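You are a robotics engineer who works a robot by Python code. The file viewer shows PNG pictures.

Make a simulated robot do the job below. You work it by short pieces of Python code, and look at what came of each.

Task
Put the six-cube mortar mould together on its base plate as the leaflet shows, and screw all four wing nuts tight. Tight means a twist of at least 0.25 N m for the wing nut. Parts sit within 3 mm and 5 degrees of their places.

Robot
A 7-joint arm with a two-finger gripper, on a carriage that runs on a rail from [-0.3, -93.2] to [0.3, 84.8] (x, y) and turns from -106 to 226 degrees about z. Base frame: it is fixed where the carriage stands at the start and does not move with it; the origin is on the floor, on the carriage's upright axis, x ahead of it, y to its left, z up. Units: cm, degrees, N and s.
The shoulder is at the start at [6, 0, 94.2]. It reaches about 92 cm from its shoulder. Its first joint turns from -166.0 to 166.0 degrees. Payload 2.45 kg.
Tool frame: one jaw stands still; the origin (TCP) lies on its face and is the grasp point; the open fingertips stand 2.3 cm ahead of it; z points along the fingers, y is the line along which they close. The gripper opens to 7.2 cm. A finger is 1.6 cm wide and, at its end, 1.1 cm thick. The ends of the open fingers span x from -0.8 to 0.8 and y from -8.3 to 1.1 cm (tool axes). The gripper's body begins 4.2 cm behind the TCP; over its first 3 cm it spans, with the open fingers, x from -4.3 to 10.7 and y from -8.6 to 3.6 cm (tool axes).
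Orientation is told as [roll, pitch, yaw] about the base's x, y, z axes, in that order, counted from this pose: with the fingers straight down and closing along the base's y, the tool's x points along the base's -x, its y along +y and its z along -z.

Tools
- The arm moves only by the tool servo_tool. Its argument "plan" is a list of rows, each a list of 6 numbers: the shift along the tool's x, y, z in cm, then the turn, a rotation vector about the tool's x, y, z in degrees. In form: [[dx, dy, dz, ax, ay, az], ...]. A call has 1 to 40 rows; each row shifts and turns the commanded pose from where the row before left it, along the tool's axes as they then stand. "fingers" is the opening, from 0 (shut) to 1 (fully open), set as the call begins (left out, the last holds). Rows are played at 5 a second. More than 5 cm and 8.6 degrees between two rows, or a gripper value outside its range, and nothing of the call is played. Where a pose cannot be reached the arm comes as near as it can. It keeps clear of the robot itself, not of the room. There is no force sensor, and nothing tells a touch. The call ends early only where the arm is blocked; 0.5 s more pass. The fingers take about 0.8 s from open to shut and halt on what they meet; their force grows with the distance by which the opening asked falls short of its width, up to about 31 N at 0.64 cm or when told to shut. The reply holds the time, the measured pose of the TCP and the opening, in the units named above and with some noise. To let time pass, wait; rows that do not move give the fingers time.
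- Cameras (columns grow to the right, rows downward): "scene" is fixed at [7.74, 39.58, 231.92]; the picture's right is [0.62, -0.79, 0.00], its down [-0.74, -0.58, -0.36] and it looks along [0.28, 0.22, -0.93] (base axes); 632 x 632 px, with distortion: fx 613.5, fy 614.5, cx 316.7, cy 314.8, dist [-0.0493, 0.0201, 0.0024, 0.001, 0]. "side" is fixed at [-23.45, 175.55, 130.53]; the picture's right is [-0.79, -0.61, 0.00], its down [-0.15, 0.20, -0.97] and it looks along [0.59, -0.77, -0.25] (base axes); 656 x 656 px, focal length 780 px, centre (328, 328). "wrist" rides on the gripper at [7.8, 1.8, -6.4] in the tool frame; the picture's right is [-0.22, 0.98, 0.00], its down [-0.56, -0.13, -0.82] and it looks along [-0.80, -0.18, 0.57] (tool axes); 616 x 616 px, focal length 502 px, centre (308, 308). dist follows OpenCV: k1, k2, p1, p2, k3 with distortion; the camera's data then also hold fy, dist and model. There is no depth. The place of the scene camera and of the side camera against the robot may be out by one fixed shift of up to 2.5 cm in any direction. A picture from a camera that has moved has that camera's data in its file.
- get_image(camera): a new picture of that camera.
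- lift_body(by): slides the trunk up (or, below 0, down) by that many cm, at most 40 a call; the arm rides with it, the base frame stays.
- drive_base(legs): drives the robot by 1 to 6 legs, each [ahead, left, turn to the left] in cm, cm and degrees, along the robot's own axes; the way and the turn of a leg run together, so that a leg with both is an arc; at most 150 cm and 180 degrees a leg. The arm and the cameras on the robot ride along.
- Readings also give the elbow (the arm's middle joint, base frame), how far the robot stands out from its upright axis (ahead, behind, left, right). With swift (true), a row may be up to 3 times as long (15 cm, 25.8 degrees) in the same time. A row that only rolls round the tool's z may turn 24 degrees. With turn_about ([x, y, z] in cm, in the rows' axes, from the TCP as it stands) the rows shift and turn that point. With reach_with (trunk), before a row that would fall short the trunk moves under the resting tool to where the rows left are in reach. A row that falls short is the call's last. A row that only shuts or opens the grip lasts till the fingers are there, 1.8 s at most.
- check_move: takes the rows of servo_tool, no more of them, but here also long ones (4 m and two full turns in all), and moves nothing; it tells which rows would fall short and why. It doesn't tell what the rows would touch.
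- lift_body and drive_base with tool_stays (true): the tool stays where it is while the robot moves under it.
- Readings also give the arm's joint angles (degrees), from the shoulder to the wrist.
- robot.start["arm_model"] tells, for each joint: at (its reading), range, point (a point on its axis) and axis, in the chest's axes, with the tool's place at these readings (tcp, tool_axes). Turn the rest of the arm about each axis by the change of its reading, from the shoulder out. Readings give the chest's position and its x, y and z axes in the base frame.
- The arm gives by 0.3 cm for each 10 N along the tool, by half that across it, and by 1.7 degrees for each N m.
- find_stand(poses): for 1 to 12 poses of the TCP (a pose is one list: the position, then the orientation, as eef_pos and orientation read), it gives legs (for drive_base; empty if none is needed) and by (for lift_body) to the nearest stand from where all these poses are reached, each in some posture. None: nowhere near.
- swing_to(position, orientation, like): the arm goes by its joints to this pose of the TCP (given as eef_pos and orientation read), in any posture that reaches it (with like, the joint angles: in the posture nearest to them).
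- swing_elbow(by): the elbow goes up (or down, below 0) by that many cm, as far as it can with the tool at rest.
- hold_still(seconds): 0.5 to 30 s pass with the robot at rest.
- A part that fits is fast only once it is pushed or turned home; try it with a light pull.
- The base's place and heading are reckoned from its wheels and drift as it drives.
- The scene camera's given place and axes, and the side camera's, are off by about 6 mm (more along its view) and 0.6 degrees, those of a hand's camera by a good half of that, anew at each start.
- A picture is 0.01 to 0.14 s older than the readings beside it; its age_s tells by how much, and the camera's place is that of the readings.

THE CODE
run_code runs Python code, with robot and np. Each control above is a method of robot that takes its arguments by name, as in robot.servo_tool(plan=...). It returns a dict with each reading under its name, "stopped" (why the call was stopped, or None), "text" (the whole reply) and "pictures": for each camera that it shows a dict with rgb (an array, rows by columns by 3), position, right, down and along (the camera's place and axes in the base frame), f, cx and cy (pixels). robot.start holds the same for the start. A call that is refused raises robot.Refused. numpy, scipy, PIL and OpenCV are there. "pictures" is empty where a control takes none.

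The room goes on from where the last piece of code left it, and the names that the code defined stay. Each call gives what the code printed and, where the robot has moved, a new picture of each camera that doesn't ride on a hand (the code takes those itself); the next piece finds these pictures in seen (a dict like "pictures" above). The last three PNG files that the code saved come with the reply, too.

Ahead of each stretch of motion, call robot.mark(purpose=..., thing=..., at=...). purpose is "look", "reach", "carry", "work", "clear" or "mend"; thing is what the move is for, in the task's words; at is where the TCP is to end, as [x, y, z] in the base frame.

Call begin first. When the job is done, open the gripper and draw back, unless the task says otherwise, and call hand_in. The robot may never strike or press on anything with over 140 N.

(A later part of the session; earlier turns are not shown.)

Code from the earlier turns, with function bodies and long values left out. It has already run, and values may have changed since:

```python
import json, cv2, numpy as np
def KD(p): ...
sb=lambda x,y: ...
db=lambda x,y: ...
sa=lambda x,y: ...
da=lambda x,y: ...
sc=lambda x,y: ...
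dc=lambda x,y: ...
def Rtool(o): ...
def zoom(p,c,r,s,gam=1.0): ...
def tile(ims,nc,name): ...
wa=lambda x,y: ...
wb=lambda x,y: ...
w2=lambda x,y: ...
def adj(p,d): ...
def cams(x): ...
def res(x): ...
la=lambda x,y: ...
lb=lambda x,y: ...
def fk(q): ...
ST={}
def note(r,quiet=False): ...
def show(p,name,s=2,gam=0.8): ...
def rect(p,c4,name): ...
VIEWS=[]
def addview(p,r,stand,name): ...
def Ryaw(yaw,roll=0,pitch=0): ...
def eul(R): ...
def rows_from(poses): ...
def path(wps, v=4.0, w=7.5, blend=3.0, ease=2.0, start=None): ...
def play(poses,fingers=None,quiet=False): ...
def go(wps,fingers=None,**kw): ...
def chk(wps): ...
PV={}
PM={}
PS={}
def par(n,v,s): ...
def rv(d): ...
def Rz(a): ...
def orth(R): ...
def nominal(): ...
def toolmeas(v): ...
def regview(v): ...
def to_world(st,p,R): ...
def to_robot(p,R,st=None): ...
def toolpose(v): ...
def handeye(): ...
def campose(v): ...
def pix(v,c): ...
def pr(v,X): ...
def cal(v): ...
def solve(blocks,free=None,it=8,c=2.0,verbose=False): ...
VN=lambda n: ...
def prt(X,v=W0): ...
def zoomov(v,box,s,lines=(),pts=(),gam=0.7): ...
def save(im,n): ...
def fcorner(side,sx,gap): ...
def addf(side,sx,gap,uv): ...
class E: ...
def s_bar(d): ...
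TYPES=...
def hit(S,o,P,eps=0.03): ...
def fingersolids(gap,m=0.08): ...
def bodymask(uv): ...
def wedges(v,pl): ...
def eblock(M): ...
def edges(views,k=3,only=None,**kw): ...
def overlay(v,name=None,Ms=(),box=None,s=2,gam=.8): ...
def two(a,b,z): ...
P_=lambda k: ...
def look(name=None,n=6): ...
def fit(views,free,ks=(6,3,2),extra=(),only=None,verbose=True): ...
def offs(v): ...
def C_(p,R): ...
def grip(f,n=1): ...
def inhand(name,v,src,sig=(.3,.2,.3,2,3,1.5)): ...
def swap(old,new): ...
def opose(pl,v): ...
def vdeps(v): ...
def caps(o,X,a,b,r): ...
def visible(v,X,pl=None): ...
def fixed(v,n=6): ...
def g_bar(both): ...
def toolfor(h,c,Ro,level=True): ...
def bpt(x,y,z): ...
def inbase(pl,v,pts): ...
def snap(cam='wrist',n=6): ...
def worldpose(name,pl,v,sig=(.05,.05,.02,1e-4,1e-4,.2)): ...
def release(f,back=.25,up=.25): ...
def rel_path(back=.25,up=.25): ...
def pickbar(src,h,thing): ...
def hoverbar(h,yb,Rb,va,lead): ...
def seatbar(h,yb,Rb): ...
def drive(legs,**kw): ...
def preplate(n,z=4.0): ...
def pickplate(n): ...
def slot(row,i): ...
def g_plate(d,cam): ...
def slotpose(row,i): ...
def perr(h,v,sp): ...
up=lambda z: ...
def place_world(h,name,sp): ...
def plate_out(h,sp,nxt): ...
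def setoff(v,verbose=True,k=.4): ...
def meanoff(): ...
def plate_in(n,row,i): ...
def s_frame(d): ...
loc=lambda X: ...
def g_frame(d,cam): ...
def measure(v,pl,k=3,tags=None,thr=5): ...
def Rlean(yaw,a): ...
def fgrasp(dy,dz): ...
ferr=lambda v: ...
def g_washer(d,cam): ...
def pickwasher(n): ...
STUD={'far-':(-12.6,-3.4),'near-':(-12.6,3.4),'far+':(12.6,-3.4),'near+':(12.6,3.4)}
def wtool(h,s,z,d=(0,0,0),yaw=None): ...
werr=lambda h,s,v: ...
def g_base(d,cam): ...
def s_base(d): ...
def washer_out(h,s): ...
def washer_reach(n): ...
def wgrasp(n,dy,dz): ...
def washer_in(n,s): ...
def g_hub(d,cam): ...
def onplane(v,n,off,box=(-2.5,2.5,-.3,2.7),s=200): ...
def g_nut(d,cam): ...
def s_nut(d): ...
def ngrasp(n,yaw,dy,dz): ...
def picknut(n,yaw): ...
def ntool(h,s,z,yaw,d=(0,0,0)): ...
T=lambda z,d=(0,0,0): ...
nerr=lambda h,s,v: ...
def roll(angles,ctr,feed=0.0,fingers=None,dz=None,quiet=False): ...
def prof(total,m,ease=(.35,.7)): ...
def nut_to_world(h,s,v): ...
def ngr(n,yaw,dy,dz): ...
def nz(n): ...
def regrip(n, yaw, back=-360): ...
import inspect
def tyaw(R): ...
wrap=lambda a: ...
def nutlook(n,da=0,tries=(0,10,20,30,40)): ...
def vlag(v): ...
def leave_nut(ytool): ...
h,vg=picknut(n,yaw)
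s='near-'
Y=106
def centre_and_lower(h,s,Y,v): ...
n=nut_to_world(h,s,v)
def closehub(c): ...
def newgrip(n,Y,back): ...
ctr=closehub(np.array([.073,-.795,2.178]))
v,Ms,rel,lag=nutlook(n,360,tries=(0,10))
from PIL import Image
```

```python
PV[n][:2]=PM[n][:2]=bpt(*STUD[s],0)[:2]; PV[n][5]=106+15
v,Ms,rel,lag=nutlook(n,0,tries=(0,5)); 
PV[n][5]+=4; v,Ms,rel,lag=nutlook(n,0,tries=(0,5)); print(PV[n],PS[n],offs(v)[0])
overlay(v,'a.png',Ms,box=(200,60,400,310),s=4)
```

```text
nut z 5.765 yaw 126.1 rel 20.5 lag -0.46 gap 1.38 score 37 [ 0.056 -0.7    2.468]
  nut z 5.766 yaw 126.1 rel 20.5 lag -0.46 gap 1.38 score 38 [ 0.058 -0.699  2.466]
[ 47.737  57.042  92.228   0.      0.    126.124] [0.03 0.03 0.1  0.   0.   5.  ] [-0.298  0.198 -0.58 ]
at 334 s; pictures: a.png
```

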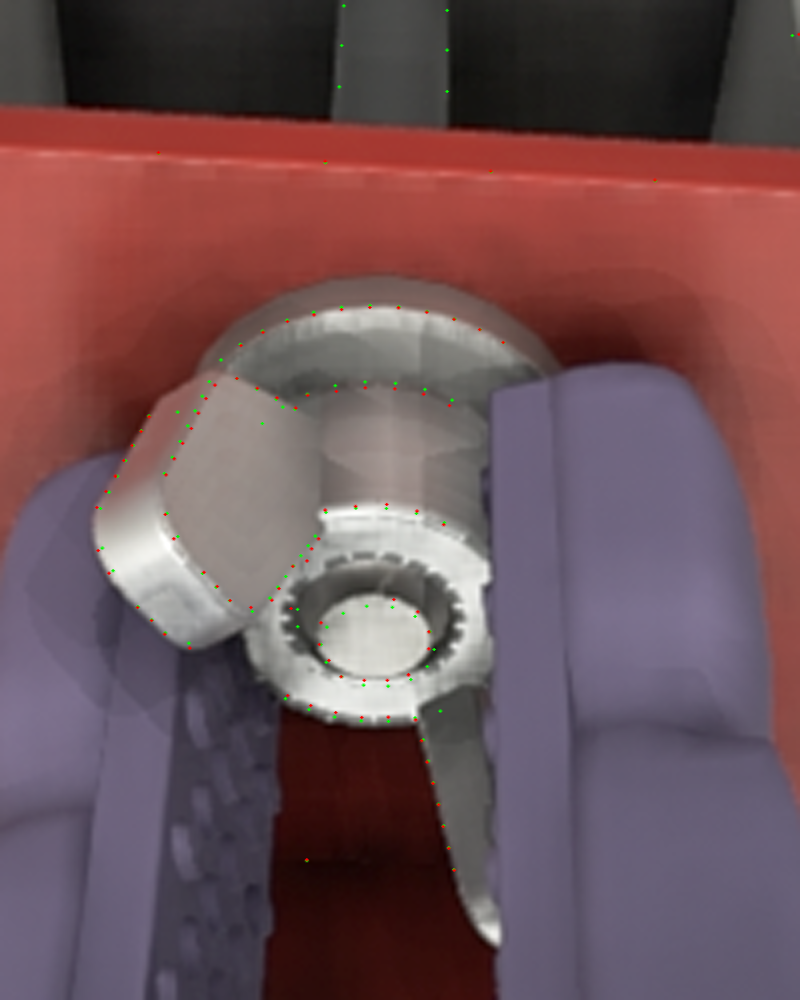

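```python
ST['mp']=np.array([-.31,.17,-.5])
Y4=126; ctr=newgrip(n,Y4,-360-(Y4-tyaw(ST['R'])))
v,Ms,rel0,lag=nutlook(n,0,tries=(0,))
def run_down(n,first,ctr,rel0,maxsteps=5):
    r=roll(prof(first,15),ctr,feed=.125); tot=first
    v,Ms,rel,lag=nutlook(n,first,tries=(0,7,14,21,28)); print(vlag(v))
    for i in range(maxsteps):
        if rel>15: break
        st=min(35,33-rel)
        r=roll([st*.3,st*.4,st*.3],ctr,feed=.125); tot+=st
        v,Ms,rel,lag=nutlook(n,st,tries=(0,7,14,21,28)); print(vlag(v))
        if r['elbow'][2]<106: break
    print('total',tot); return v,Ms,rel
v,Ms,rel=run_down(n,290,ctr,rel0,4)
overlay(v,'a.png',Ms,box=(200,60,400,310),s=4)
```

```text
t 340.5 pos [46.97, 56.44, 94.83] ori [0.0, 0.1, 125.5] gap 2.49 err [-0.42 -0.05 -0.44] [-0.13 -0.14 -0.46] q [43.6, 35.1, 14.8, 107.5, -25.5, 45.5, -159.2] chest z 104.6
elbow [26.0, 66.31, 136.06] [360.0, -40.0]
nut z 5.796 yaw 126.4 in tool [ 0.067 -0.908  2.522] offs [-0.47   0.132 -0.489]
  nut z 5.756 yaw 126.1 rel 0.4 lag -0.46 gap 1.52 score 47 [ 0.07  -0.781  2.571]
t 345.7 pos [47.93, 56.38, 94.79] ori [-0.1, 0.0, -164.7] gap 1.52 err [-0.35  0.18 -0.4 ] [ 0.05 -0.05 -0.66] q [-8.0, 54.1, -64.3, 105.7, 37.7, 70.8, 63.8] elbow [39.99, 84.69, 126.97] [170.0, -330.0]
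  nut z 5.711 yaw -163.1 rel 1.6 lag -0.66 gap 1.52 score 50 [ 0.058 -0.736  2.55 ]
[ 0.085 -0.085 -0.692]
t 346.7 pos [47.44, 56.4, 94.65] ori [0.0, -0.2, 164.0] gap 1.52 err [-0.45  0.18 -0.53] [ 0.    0.11 -0.56] q [-10.5, 59.2, -71.4, 106.3, 40.9, 78.1, 88.2] elbow [41.87, 86.23, 124.18] [140.0, -360.0]
  nut z 5.690 yaw -194.2 rel 1.8 lag -0.56 gap 1.52 score 52 [ 0.044 -0.746  2.558]
[ 0.209  0.028 -0.598]
t 347.7 pos [47.21, 56.67, 94.71] ori [-0.2, -0.1, 133.0] gap 1.52 err [-0.35  0.23 -0.46] [ 0.16 -0.16 -0.33] q [-12.7, 65.2, -78.4, 107.2, 43.5, 86.6, 112.1] elbow [43.72, 87.92, 121.33] [110.0, -360.0]
  nut z 5.674 yaw -225.0 rel 1.8 lag -0.33 gap 1.52 score 51 [ 0.09  -0.728  2.526]
[ 0.391 -0.142 -0.244]
t 348.6 pos [47.02, 56.96, 94.63] ori [-0.1, -0.2, 101.6] gap 1.52 err [-0.37  0.17 -0.53] [ 0.17 -0.14 -0.56] q [-14.0, 70.7, -84.3, 107.8, 44.4, 95.0, 137.6] elbow [44.72, 89.03, 118.09] [80.0, -360.0]
  nut z 5.651 yaw -252.3 rel 5.8 lag -0.56 gap 1.52 score 40 [ 0.042 -0.735  2.549]
[ 0.304  0.079 -0.367]
t 349.6 pos [47.17, 57.35, 94.72] ori [0.0, -0.1, 75.0] gap 1.42 err [-0.25  0.21 -0.43] [ 0.05 -0.11  0.05] q [-14.8, 76.2, -90.0, 108.0, 44.1, 103.9, 158.8] elbow [45.54, 89.58, 114.4] [50.0, -360.0]
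  nut z 5.674 yaw -261.5 rel 23.5 lag 0.05 gap 1.42 score 32 [ 0.036 -0.679  2.505]
[ 0.347 -0.106 -0.022]
total 411.01167922915863
at 350 s; pictures: scene, side, a.png
```

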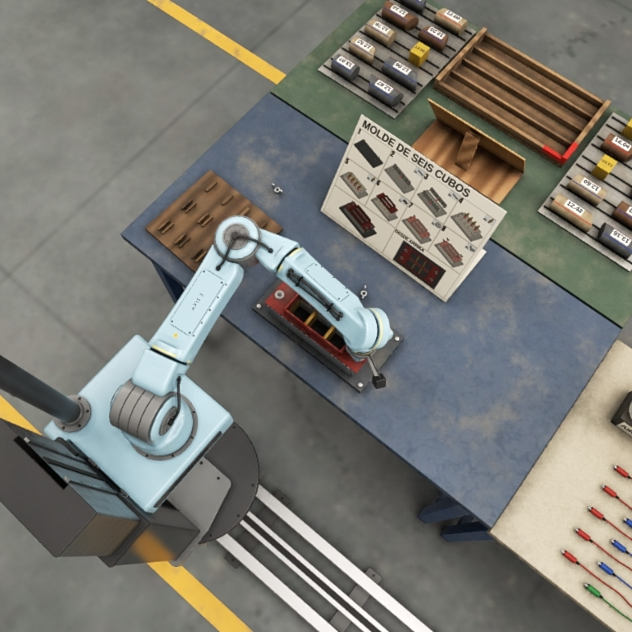

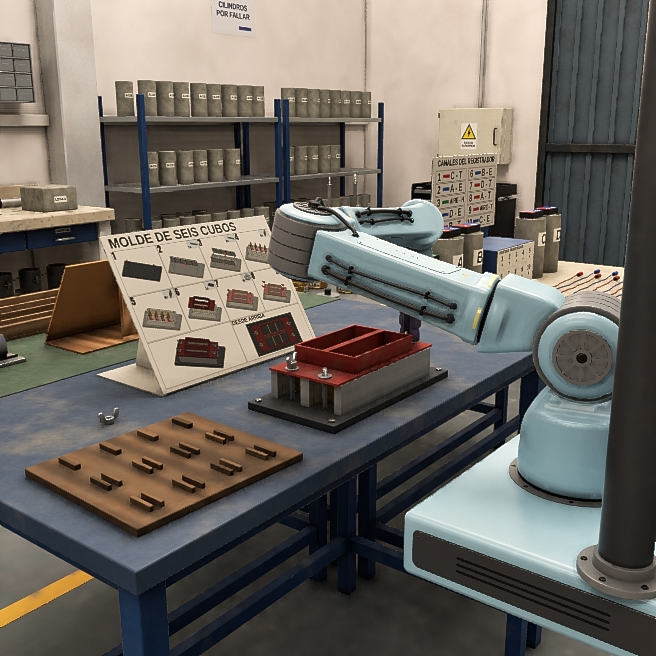

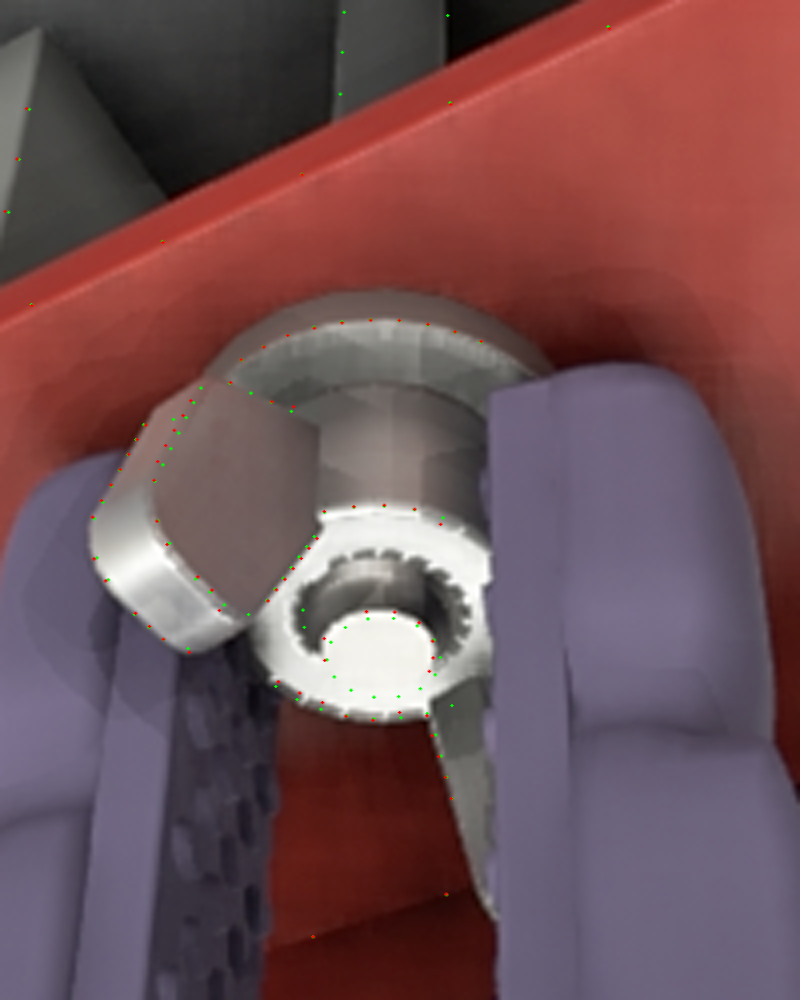

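```python
r=roll([5,8,4],ctr,feed=0)
v,Ms,rel,lag=nutlook(n,17,tries=(5,11)); print(vlag(v))
r=roll([3,3],ctr,feed=0)
v,Ms,rel,lag=nutlook(n,6,tries=(3,)); print(vlag(v))
overlay(v,'a.png',Ms,box=(200,60,400,310),s=4)
```

```text
t 350.6 pos [47.21, 57.4, 94.71] ori [0.1, -0.1, 58.2] gap 1.41 err [-0.3   0.07 -0.44] [ 0.09 -0.05  0.25] q [-14.8, 81.8, -95.7, 108.2, 42.9, 113.9, 169.4] elbow [46.18, 90.09, 110.49] [40.0, -360.0]
  nut z 5.720 yaw -270.7 rel 31.0 lag 0.25 gap 1.41 score 31 [ 0.084 -0.709  2.487]
[ 0.303 -0.132  0.282]
t 351.3 pos [47.27, 57.45, 94.75] ori [0.2, -0.3, 52.3] gap 1.41 err [-0.29  0.06 -0.4 ] [ 0.31 -0.11  0.35] q [-14.4, 85.5, -98.6, 108.2, 42.1, 119.9, 171.5] elbow [46.71, 89.72, 108.51] [30.0, -360.0]
  nut z 5.728 yaw -274.9 rel 32.6 lag 0.35 gap 1.41 score 34 [ 0.098 -0.706  2.476]
[ 0.345 -0.114  0.418]
at 351 s; pictures: scene, side, a.png
```

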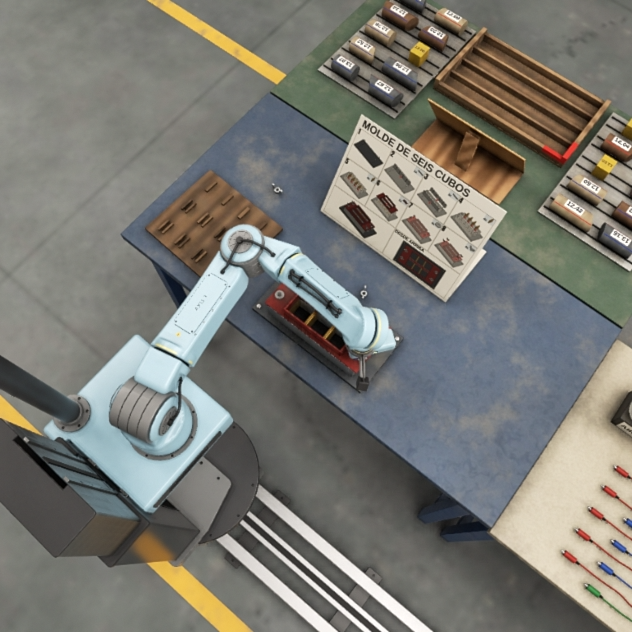

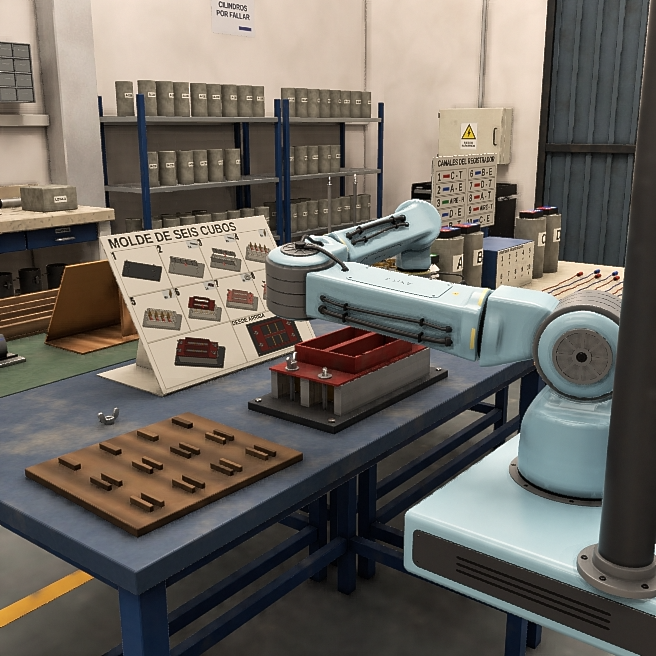

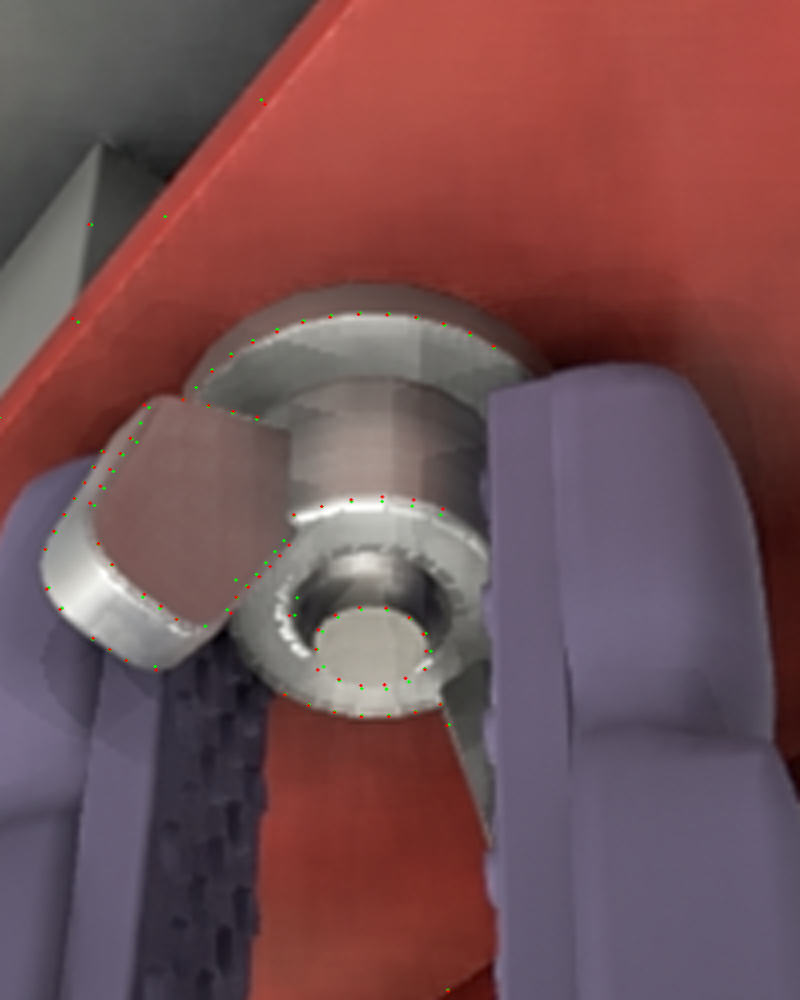

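```python
def release_nut(n,vb):
    robot.mark(purpose='clear',thing='wing nut',at=[float(x) for x in ST['p']+[0,0,3]])
    r=grip(.35)
    v,Ms,rel,lag=nutlook(n,0,tries=(0,)); sb=vlag(vb)[2]-vlag(v)[2]; print(vlag(v),offs(v)[0],'spring back %.2f deg = %.2f N m'%(sb,sb/1.7)); return v,Ms,sb
v,Ms,sb=release_nut(n,v)
```

```text
t 351.9 pos [47.23, 57.47, 94.74] ori [0.3, -0.3, 51.6] gap 2.57 err [-0.33  0.08 -0.41] [ 0.37 -0.03 -0.35] q [-14.4, 85.6, -98.7, 108.2, 42.0, 120.1, 171.9] chest z 104.75
  nut z 5.732 yaw -275.3 rel 33.0 lag -0.35 gap 2.57 score 38 [ 0.097 -0.745  2.442]
[ 0.473 -0.022 -0.281] [-0.411  0.221 -0.513] spring back 0.70 deg = 0.41 N m
at 352 s; pictures: scene, side
```

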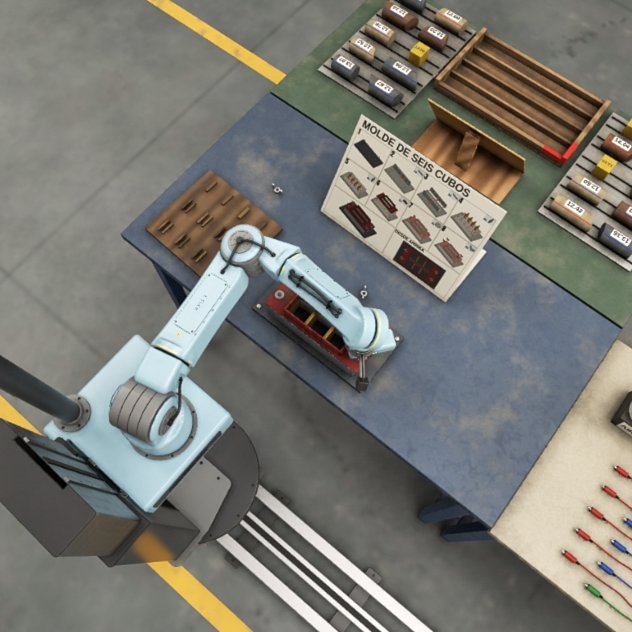

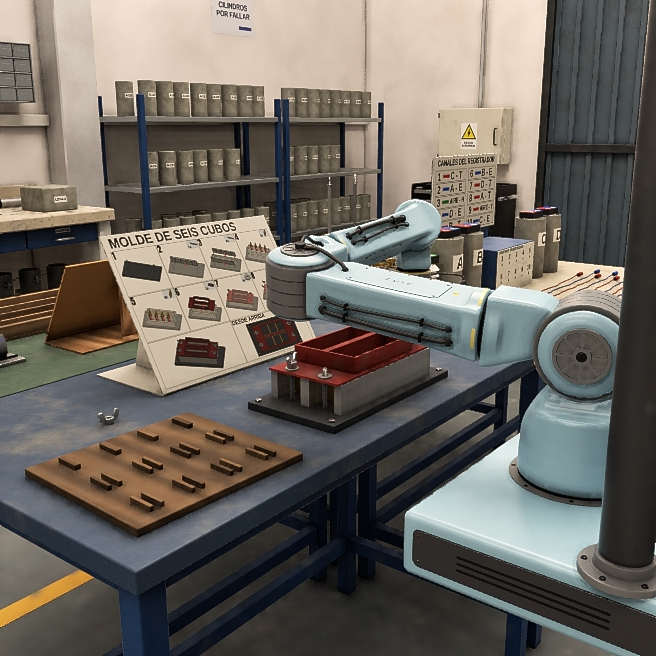

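```python
print(TYPES.keys()); 
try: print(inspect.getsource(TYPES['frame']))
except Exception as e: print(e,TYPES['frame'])
print({k:PV[k] for k in PV if k[0] in 'dD' or 'rame' in k})
print([k for k in PV if not k.startswith('v')])
```

```text
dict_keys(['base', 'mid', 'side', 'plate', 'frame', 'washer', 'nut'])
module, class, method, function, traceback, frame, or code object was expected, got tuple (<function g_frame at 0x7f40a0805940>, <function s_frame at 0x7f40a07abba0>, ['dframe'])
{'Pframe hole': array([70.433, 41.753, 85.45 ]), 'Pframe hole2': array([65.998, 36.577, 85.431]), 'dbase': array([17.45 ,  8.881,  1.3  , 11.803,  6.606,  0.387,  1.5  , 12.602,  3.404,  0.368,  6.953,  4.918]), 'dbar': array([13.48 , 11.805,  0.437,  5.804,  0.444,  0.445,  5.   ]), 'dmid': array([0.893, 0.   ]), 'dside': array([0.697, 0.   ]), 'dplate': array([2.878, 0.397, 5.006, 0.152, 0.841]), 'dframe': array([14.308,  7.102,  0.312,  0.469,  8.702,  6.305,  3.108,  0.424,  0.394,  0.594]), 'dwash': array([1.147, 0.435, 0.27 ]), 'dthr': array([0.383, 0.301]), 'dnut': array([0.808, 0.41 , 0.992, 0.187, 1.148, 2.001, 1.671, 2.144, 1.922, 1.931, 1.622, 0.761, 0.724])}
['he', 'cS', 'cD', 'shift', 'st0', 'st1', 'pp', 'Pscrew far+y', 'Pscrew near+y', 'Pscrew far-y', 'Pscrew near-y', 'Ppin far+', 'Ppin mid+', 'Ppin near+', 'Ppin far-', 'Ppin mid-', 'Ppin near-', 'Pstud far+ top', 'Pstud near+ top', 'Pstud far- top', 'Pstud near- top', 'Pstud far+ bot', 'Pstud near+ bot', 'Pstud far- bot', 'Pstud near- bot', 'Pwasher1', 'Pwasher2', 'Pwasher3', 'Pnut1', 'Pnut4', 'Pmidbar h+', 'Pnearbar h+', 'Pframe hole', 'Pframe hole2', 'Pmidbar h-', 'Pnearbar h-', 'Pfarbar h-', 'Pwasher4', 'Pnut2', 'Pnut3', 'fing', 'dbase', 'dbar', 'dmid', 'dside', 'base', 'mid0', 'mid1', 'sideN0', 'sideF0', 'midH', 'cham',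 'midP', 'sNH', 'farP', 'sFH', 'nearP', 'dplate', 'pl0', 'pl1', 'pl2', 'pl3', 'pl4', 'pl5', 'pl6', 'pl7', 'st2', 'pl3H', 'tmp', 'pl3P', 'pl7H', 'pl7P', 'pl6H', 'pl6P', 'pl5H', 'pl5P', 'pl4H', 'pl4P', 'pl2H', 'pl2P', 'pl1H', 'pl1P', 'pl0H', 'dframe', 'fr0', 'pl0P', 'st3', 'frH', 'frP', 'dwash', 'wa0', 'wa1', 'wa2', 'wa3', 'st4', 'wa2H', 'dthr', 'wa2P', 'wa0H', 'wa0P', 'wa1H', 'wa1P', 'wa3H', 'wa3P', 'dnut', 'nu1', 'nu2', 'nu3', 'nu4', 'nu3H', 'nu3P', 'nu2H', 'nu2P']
at 352 s; pictures: none, as the robot has not moved
```

```python
ST['mp']=np.array([-.36,.17,-.5]); meanoff()
n='nu4'; PV[n][5]+=180; PM[n][5]=PV[n][5]; yaw=PV[n][5]-17
pg,Rg=ngrasp(n,yaw,.4,2.8)
wps=leave_nut(52)+[C_(np.array([pg[0]-.6,pg[1]-.4,98.4]),Ryaw(yaw-14)),C_(pg+[0,0,4],Rg),C_(pg,Rg)]
r=chk(wps)
robot.mark(purpose='reach',thing='wing nut',at=[float(x) for x in C_(*ngrasp(n,yaw,.06,.22))[0]])
ps=path(wps,v=2.5,w=8.,blend=.9,ease=1.5); print(len(ps))
r=play(ps,fingers=.35); print(r['elbow'])
v=look(); Ms=fit([v],[n],ks=(8,4,2)); setoff(v,k=.6); overlay(v,'a.png',Ms)
```

```text
every row is in reach
21
t 356.7 pos [63.87, 65.93, 89.99] ori [-0.1, -0.3, -171.9] gap 2.57 err [-0.26 -0.11 -0.65] [ 0.    0.23 -0.56] q [-17.9, 74.9, -74.3, 81.5, 44.6, 92.5, 83.8] chest z 104.71
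[44.93, 91.75, 114.17]
it 4 rms 1.2134676889950533 n 180
nu4 [ 63.518  67.362  85.055   0.      0.    205.372] [0.029 0.025 0.017 0.    0.    0.192]
vW145 [-0.135  0.066  0.007  0.047 -0.049 -0.002] [0.032 0.024 0.015 0.044 0.062 0.067]
{'base': (6, 6, 0.63), 'farP': (16, 16, 0.58), 'frP': (7, 7, 0.44), 'wa2P': (14, 18, 2.95), 'nu2P': (9, 11, 1.05), 'nu4': (128, 137, 0.64)}
actual - commanded [-0.413 -0.002 -0.522] [ 0.117  0.143 -0.583]
at 357 s; pictures: scene, side, a.png
```

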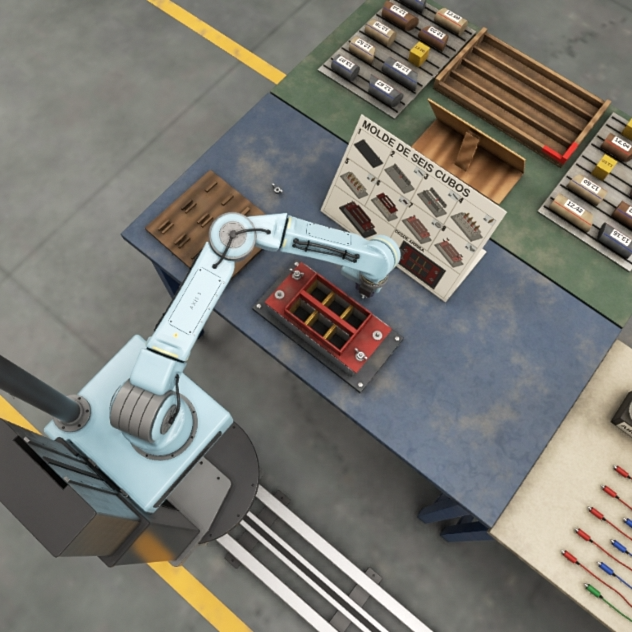

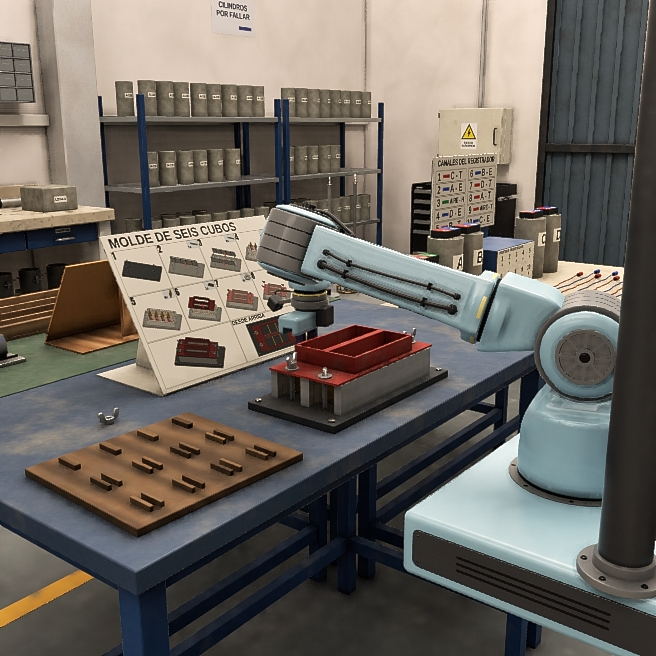

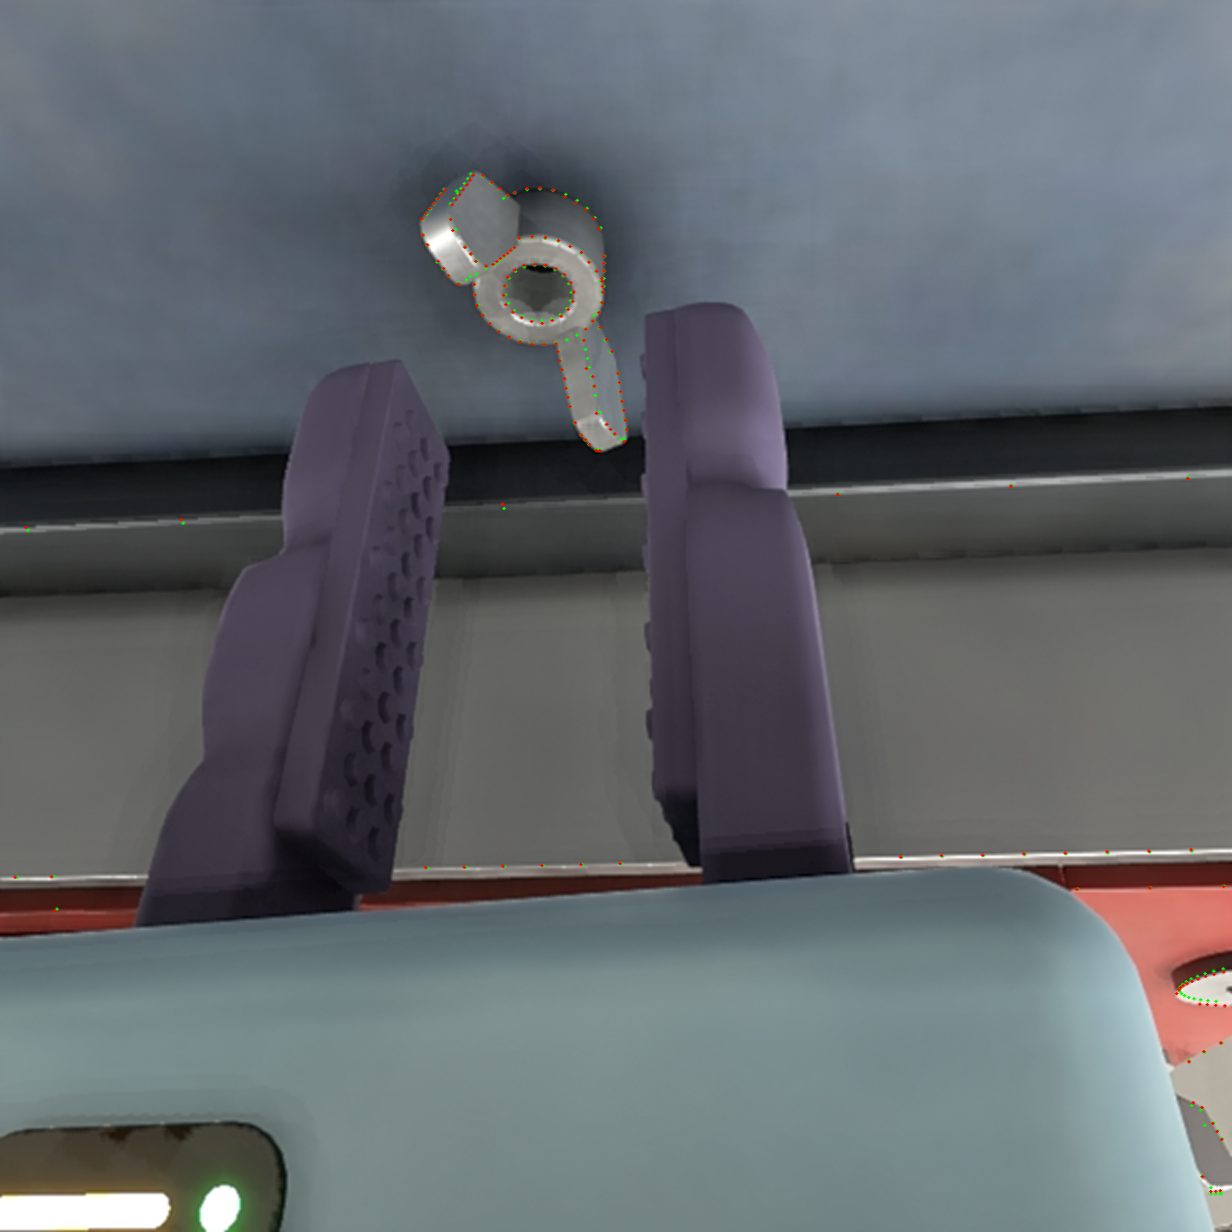

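```python
h,vg=picknut(n,yaw)
s='far-'; Y=104; meanoff()
p0=ST['p']; R0_=ST['R']
tp,tR=C_(*ntool(h,s,7.6,Y)); hp,_=C_(*ntool(h,s,10.2,Y))
wps=[(p0+[0.2,0,6.5],R0_@rv([0,0,-3])),(np.array([p0[0]-.5,p0[1]-.5,hp[2]]),R0_@rv([0,0,-22])),(np.array([59.5,62,hp[2]]),Ryaw(yaw+145)),(hp+[.5,.5,0],Ryaw(Y-14)),(tp+[0,0,1.0],tR),(tp,tR)]
r=chk(wps)
robot.mark(purpose='carry',thing='wing nut',at=[float(x) for x in C_(*ntool(h,s,6.2,Y))[0]])
ps=path(wps,v=3.,w=8.4,blend=1.0,ease=1.5); print(len(ps))
r=play(ps); print(r['elbow'],r.get("joints allow a turn about the tool's z of"))
v=look(); Ms=fit([v],[h],ks=(8,4,2)); print('err',nerr(h,s,v)); setoff(v); overlay(v,'a.png',Ms)
```

```text
t 358.1 pos [63.66, 66.56, 87.6] ori [0.4, 0.0, -171.4] gap 2.57 err [-0.37  0.06 -0.49] [-0.35 -0.01 -0.39] q [-18.7, 77.0, -73.4, 82.9, 48.0, 89.7, 83.7] chest z 104.71
nut in tool [ 0.026 -0.859  2.533 -0.367 -0.001 16.412]
t 358.8 pos [63.64, 66.55, 87.6] ori [0.1, 0.4, -171.4] gap 1.42 err [-0.39  0.05 -0.49] [ 0.01 -0.36 -0.39] q [-18.7, 76.8, -73.2, 83.2, 48.4, 89.5, 83.4] chest z 104.71
every row is in reach
37
t 366.6 pos [53.79, 56.6, 96.45] ori [0.0, 0.1, 103.4] gap 1.42 err [-0.32 -0.16 -0.64] [-0.15 -0.1  -0.56] q [27.1, 38.9, -2.6, 94.1, -12.4, 54.9, -149.3] chest z 104.79
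[31.17, 70.58, 133.94] [360.0, -50.0]
it 4 rms 1.3263417495779668 n 388
nu4H [ 0.073 -0.698  2.518 -0.552 -0.53  19.965] [0.027 0.014 0.028 0.507 0.321 0.28 ]
vW147 [ 0.026  0.055  0.051  0.094  0.01  -0.158] [0.005 0.005 0.007 0.03  0.039 0.028]
{'base': (22, 35, 2.57), 'midP': (8, 8, 1.4), 'farP': (7, 15, 4.07), 'nearP': (20, 20, 0.48), 'pl1P': (13, 13, 0.58), 'pl2P': (22, 22, 0.61), 'pl6P': (15, 15, 0.22), 'pl7P': (10, 10, 1.15), 'frP': (89, 90, 0.46), 'wa0P': (25, 26, 1.81), 'wa2P': (32, 32, 0.37), 'nu2P': (65, 80, 0.74), 'nu4H': (60, 83, 0.54)}
err [-0.268 -0.019  7.517]
actual - commanded [-0.296 -0.029 -0.598] [-0.036 -0.104 -0.783]
at 367 s; pictures: scene, side, a.png
```

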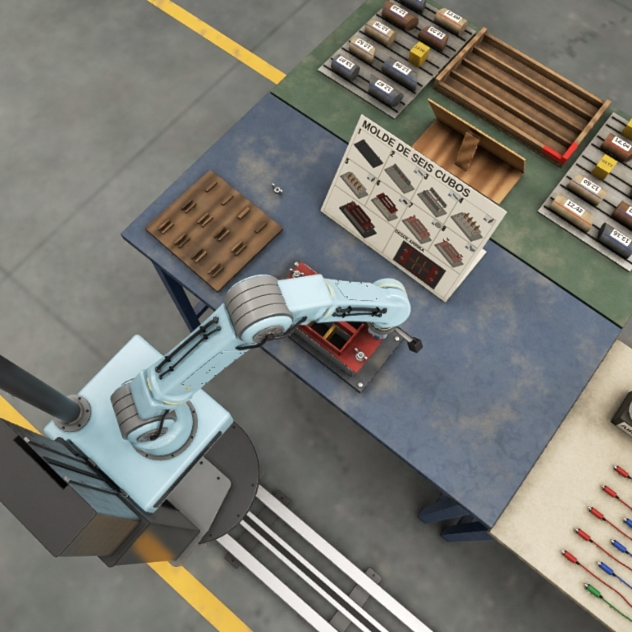

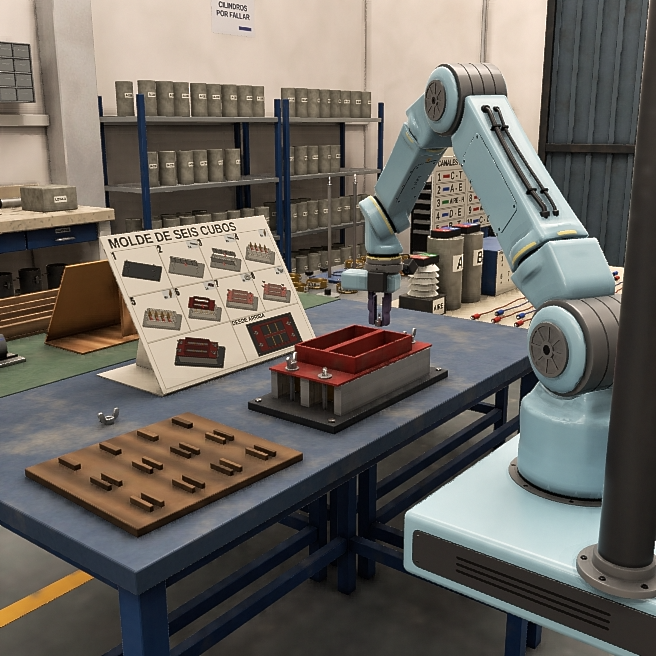

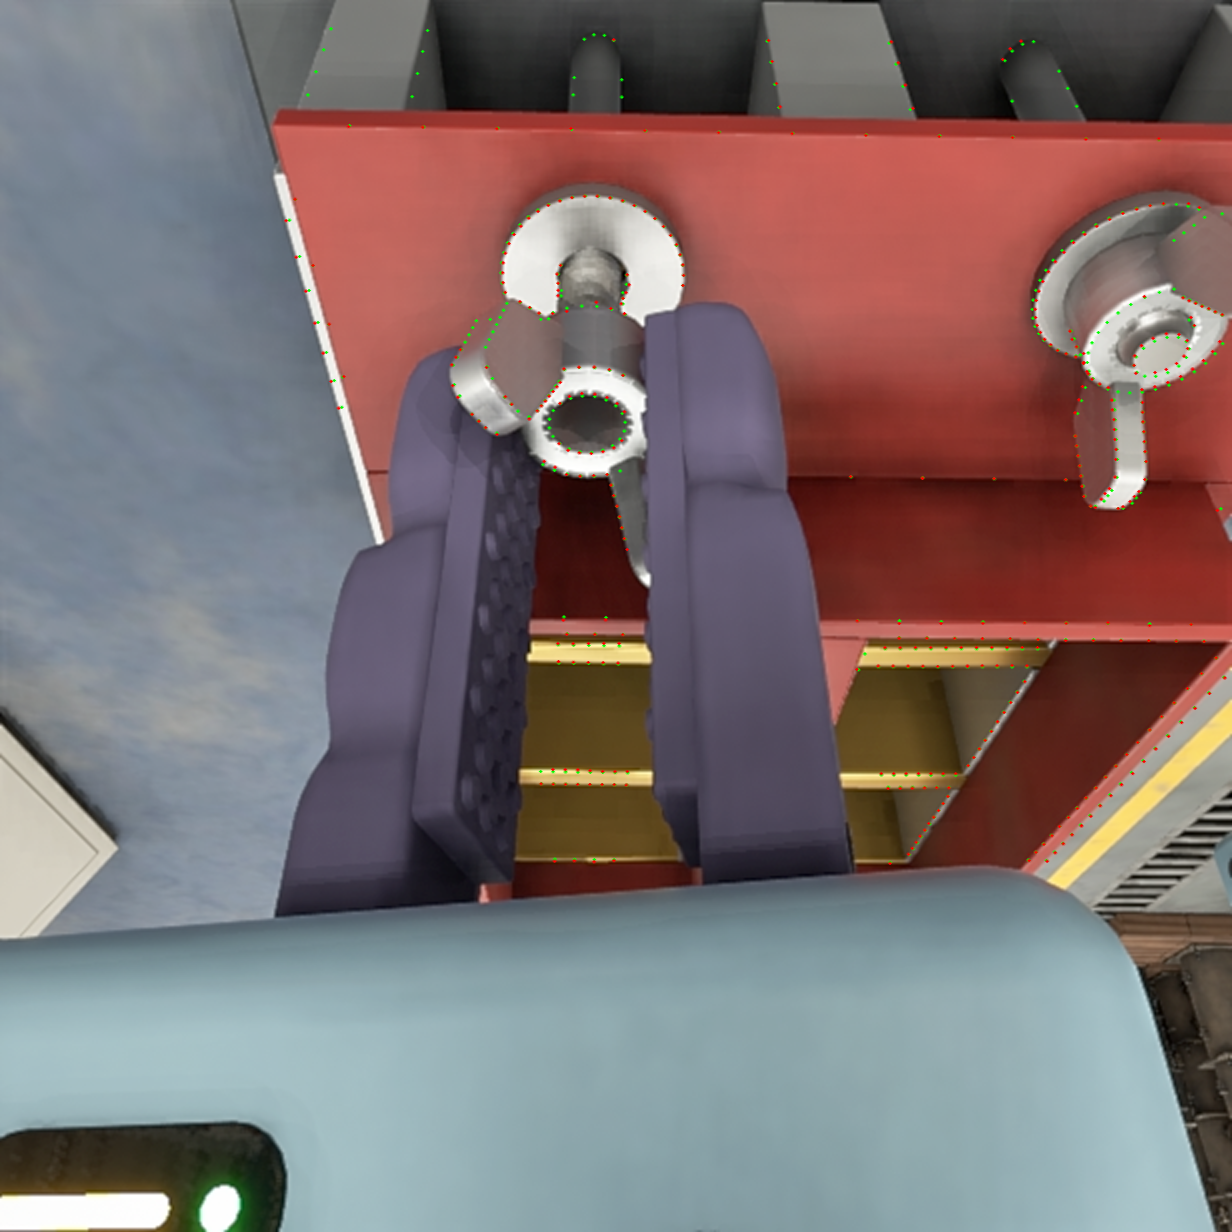

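```python
v,Ms,ok=centre_and_lower(h,s,Y,v); e=nerr(h,s,v); print(ok,e)
if ok and e[2]<6.3 and np.hypot(e[0],e[1])<.12:
    robot.mark(purpose='work',thing='wing nut',at=[float(x) for x in ST['p']])
    c=PV[h][:3].copy(); NY0=tyaw(toolpose(v)[1])+PV[h][5]; print('nut start yaw',NY0)
    r=roll(prof(372,15),(c[0],-.71),feed=.125)
    v=look(); Ms=fit([v],[h],ks=(8,5,3,2),verbose=False); print('err',nerr(h,s,v),'in hand',PV[h],offs(v)[0])
overlay(v,'a.png',Ms,box=(200,60,400,310),s=4)
```

```text
t 367.3 pos [53.82, 57.02, 96.05] ori [0.1, 0.1, 104.0] gap 1.42 err [-0.29  0.05 -0.62] [-0.16 -0.03 -0.53] q [27.1, 39.1, -2.3, 94.6, -12.4, 53.9, -149.6] chest z 104.79
err [-0.083  0.061  7.104]
t 367.8 pos [53.91, 56.98, 95.95] ori [0.1, 0.1, 104.0] gap 1.42 err [-0.26 -0.02 -0.71] [-0.16 -0.05 -0.31] q [27.0, 39.2, -2.3, 94.5, -12.4, 54.0, -149.4] chest z 104.79
err [ 0.015 -0.055  7.097]
t 368.8 pos [53.79, 56.98, 95.2] ori [0.0, 0.2, 103.7] gap 1.42 err [-0.33  0.02 -0.42] [-0.22 -0.19 -0.53] q [27.1, 39.9, -2.4, 94.8, -11.9, 52.7, -148.6] chest z 104.8
down: err [-0.054 -0.02   6.205] in hand [ 0.081 -0.685  2.535 -0.029  0.034 20.009]
True [-0.054 -0.02   6.205]
nut start yaw 123.57020143705147
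t 374.6 pos [54.08, 57.01, 95.03] ori [-0.1, 0.2, 91.7] gap 1.42 err [-0.03 -0.1  -0.47] [-0.23 -0.25 -0.53] q [-13.2, 83.6, -95.7, 95.2, 44.2, 116.5, 145.9] elbow [46.32, 88.73, 109.95] [60.0, -360.0]
err [-0.034 -0.028  6.056] in hand [ 0.089 -0.685  2.53   0.055  0.045 21.147] [-0.291  0.016 -0.451]
at 375 s; pictures: scene, side, a.png
```

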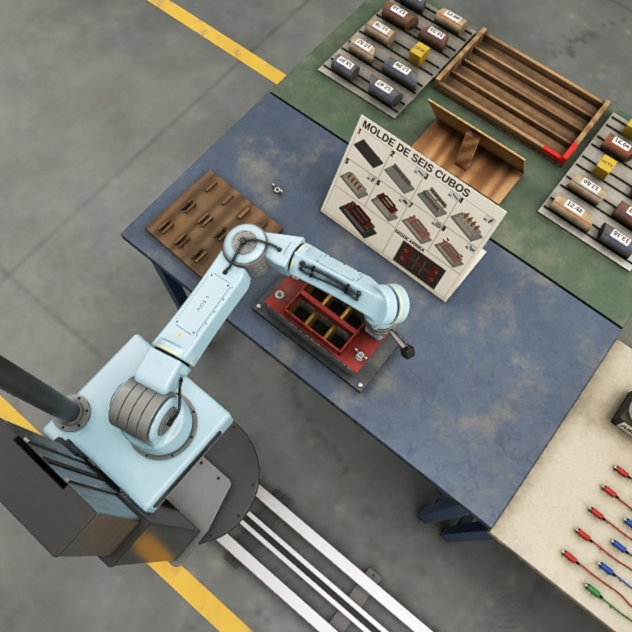

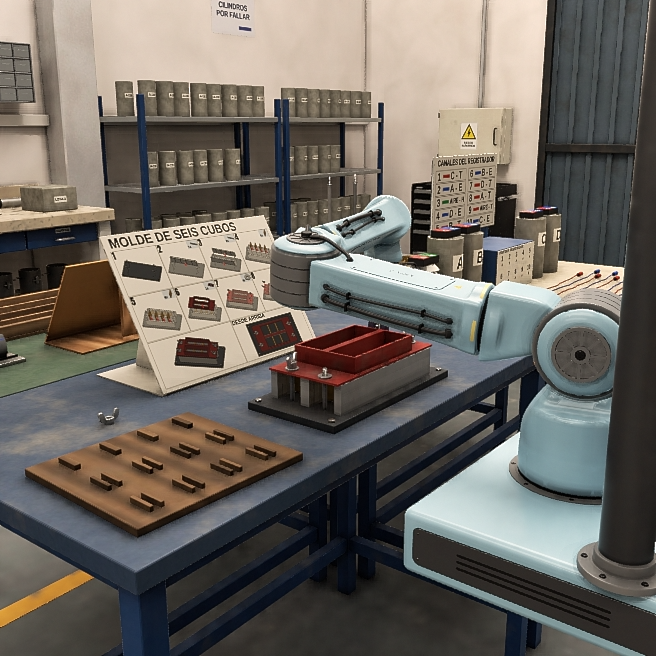

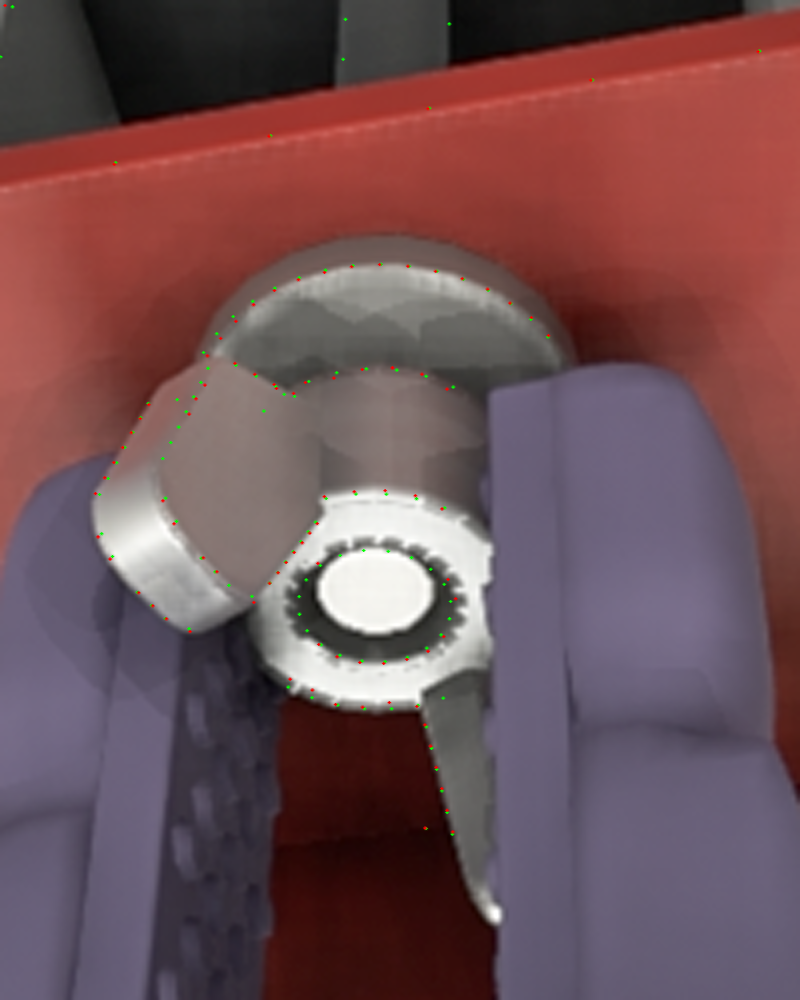

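```python
n=nut_to_world(h,s,v); print(n,PV[n],nz(n))
ST['mp']=np.array([-.30,.04,-.58])
def mid_strokes(n,Yend,k=2):
    for i in range(k):
        Yg=PV[n][5]+3; ctr=newgrip(n,Yg,-360-wrap(Yg-tyaw(ST['R'])))
        a=360+np.clip(Yg-Yend,-5,12)
        r=roll(prof(a,15),ctr,feed=.125)
        v,Ms,rel,lag=nutlook(n,a,tries=(0,8,16,24)); PV[n][5]+=360; PM[n][5]=PV[n][5]
        if rel>25: overlay(v,'a.png',Ms); raise Exception('nut lags')
    Yg=PV[n][5]+5; ctr=newgrip(n,Yg,-360-wrap(Yg-tyaw(ST['R'])))
    v,Ms,rel0,lag=nutlook(n,0,tries=(0,)); return v,Ms,rel0,ctr
v,Ms,rel0,ctr=mid_strokes(n,113)
overlay(v,'a.png',Ms,box=(200,60,400,310),s=4)
```

```text
nu4P [ 54.512  57.022  92.517   0.      0.    112.807] 6.05592147908601
t 380.5 pos [53.69, 56.68, 94.9] ori [-0.1, -0.2, 115.2] gap 2.46 err [-0.4  -0.03 -0.74] [ 0.17 -0.08 -0.57] q [30.5, 40.1, 2.3, 94.8, -15.7, 52.7, -157.6] chest z 104.63
elbow [31.46, 68.82, 133.29] [360.0, -40.0]
nut z 6.039 yaw 113.6 in tool [ 0.07  -0.912  2.449] offs [-0.433  0.022 -0.69 ]
t 386.8 pos [53.95, 56.83, 94.97] ori [-0.2, -0.2, 112.4] gap 1.49 err [-0.24  0.08 -0.64] [ 0.21 -0.19 -0.56] q [-12.8, 79.4, -91.0, 94.7, 44.0, 110.0, 129.1] elbow [46.01, 88.1, 112.28] [80.0, -360.0]
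  nut z 5.870 yaw -249.2 rel -1.6 lag -0.56 gap 1.49 score 46 [ 0.077 -0.743  2.605]
t 392.5 pos [53.83, 56.71, 94.89] ori [0.2, 0.0, 113.3] gap 2.48 err [-0.33 -0.04 -0.62] [-0.13  0.1  -0.46] q [30.8, 40.4, 3.0, 94.6, -16.8, 52.7, -154.7] chest z 104.71
elbow [31.19, 68.94, 133.1] [360.0, -40.0]
nut z 5.904 yaw 111.2 in tool [ 0.041 -0.801  2.497] offs [-0.385  0.052 -0.642]
t 398.9 pos [53.92, 56.78, 94.73] ori [-0.2, 0.0, 112.6] gap 1.49 err [-0.27  0.04 -0.7 ] [ 0.03 -0.26 -0.36] q [-12.8, 78.7, -89.9, 94.8, 44.3, 108.2, 130.0] elbow [46.12, 88.26, 112.61] [80.0, -360.0]
  nut z 5.756 yaw -249.4 rel -2.0 lag -0.36 gap 1.49 score 44 [ 0.03  -0.742  2.464]
t 404.7 pos [53.9, 56.77, 94.52] ori [0.1, -0.1, 115.3] gap 2.5 err [-0.27  0.06 -0.88] [-0.    0.05 -0.29] q [31.9, 40.6, 4.6, 94.8, -18.1, 52.3, -155.5] chest z 104.71
elbow [31.04, 68.46, 133.05] [360.0, -40.0]
nut z 5.772 yaw 110.9 in tool [ 0.044 -0.792  2.292] offs [-0.395  0.064 -0.87 ]
  nut z 5.773 yaw 110.8 rel -4.6 lag -0.19 gap 1.47 score 50 [ 0.075 -0.733  2.509]
at 406 s; pictures: scene, side, a.png
```

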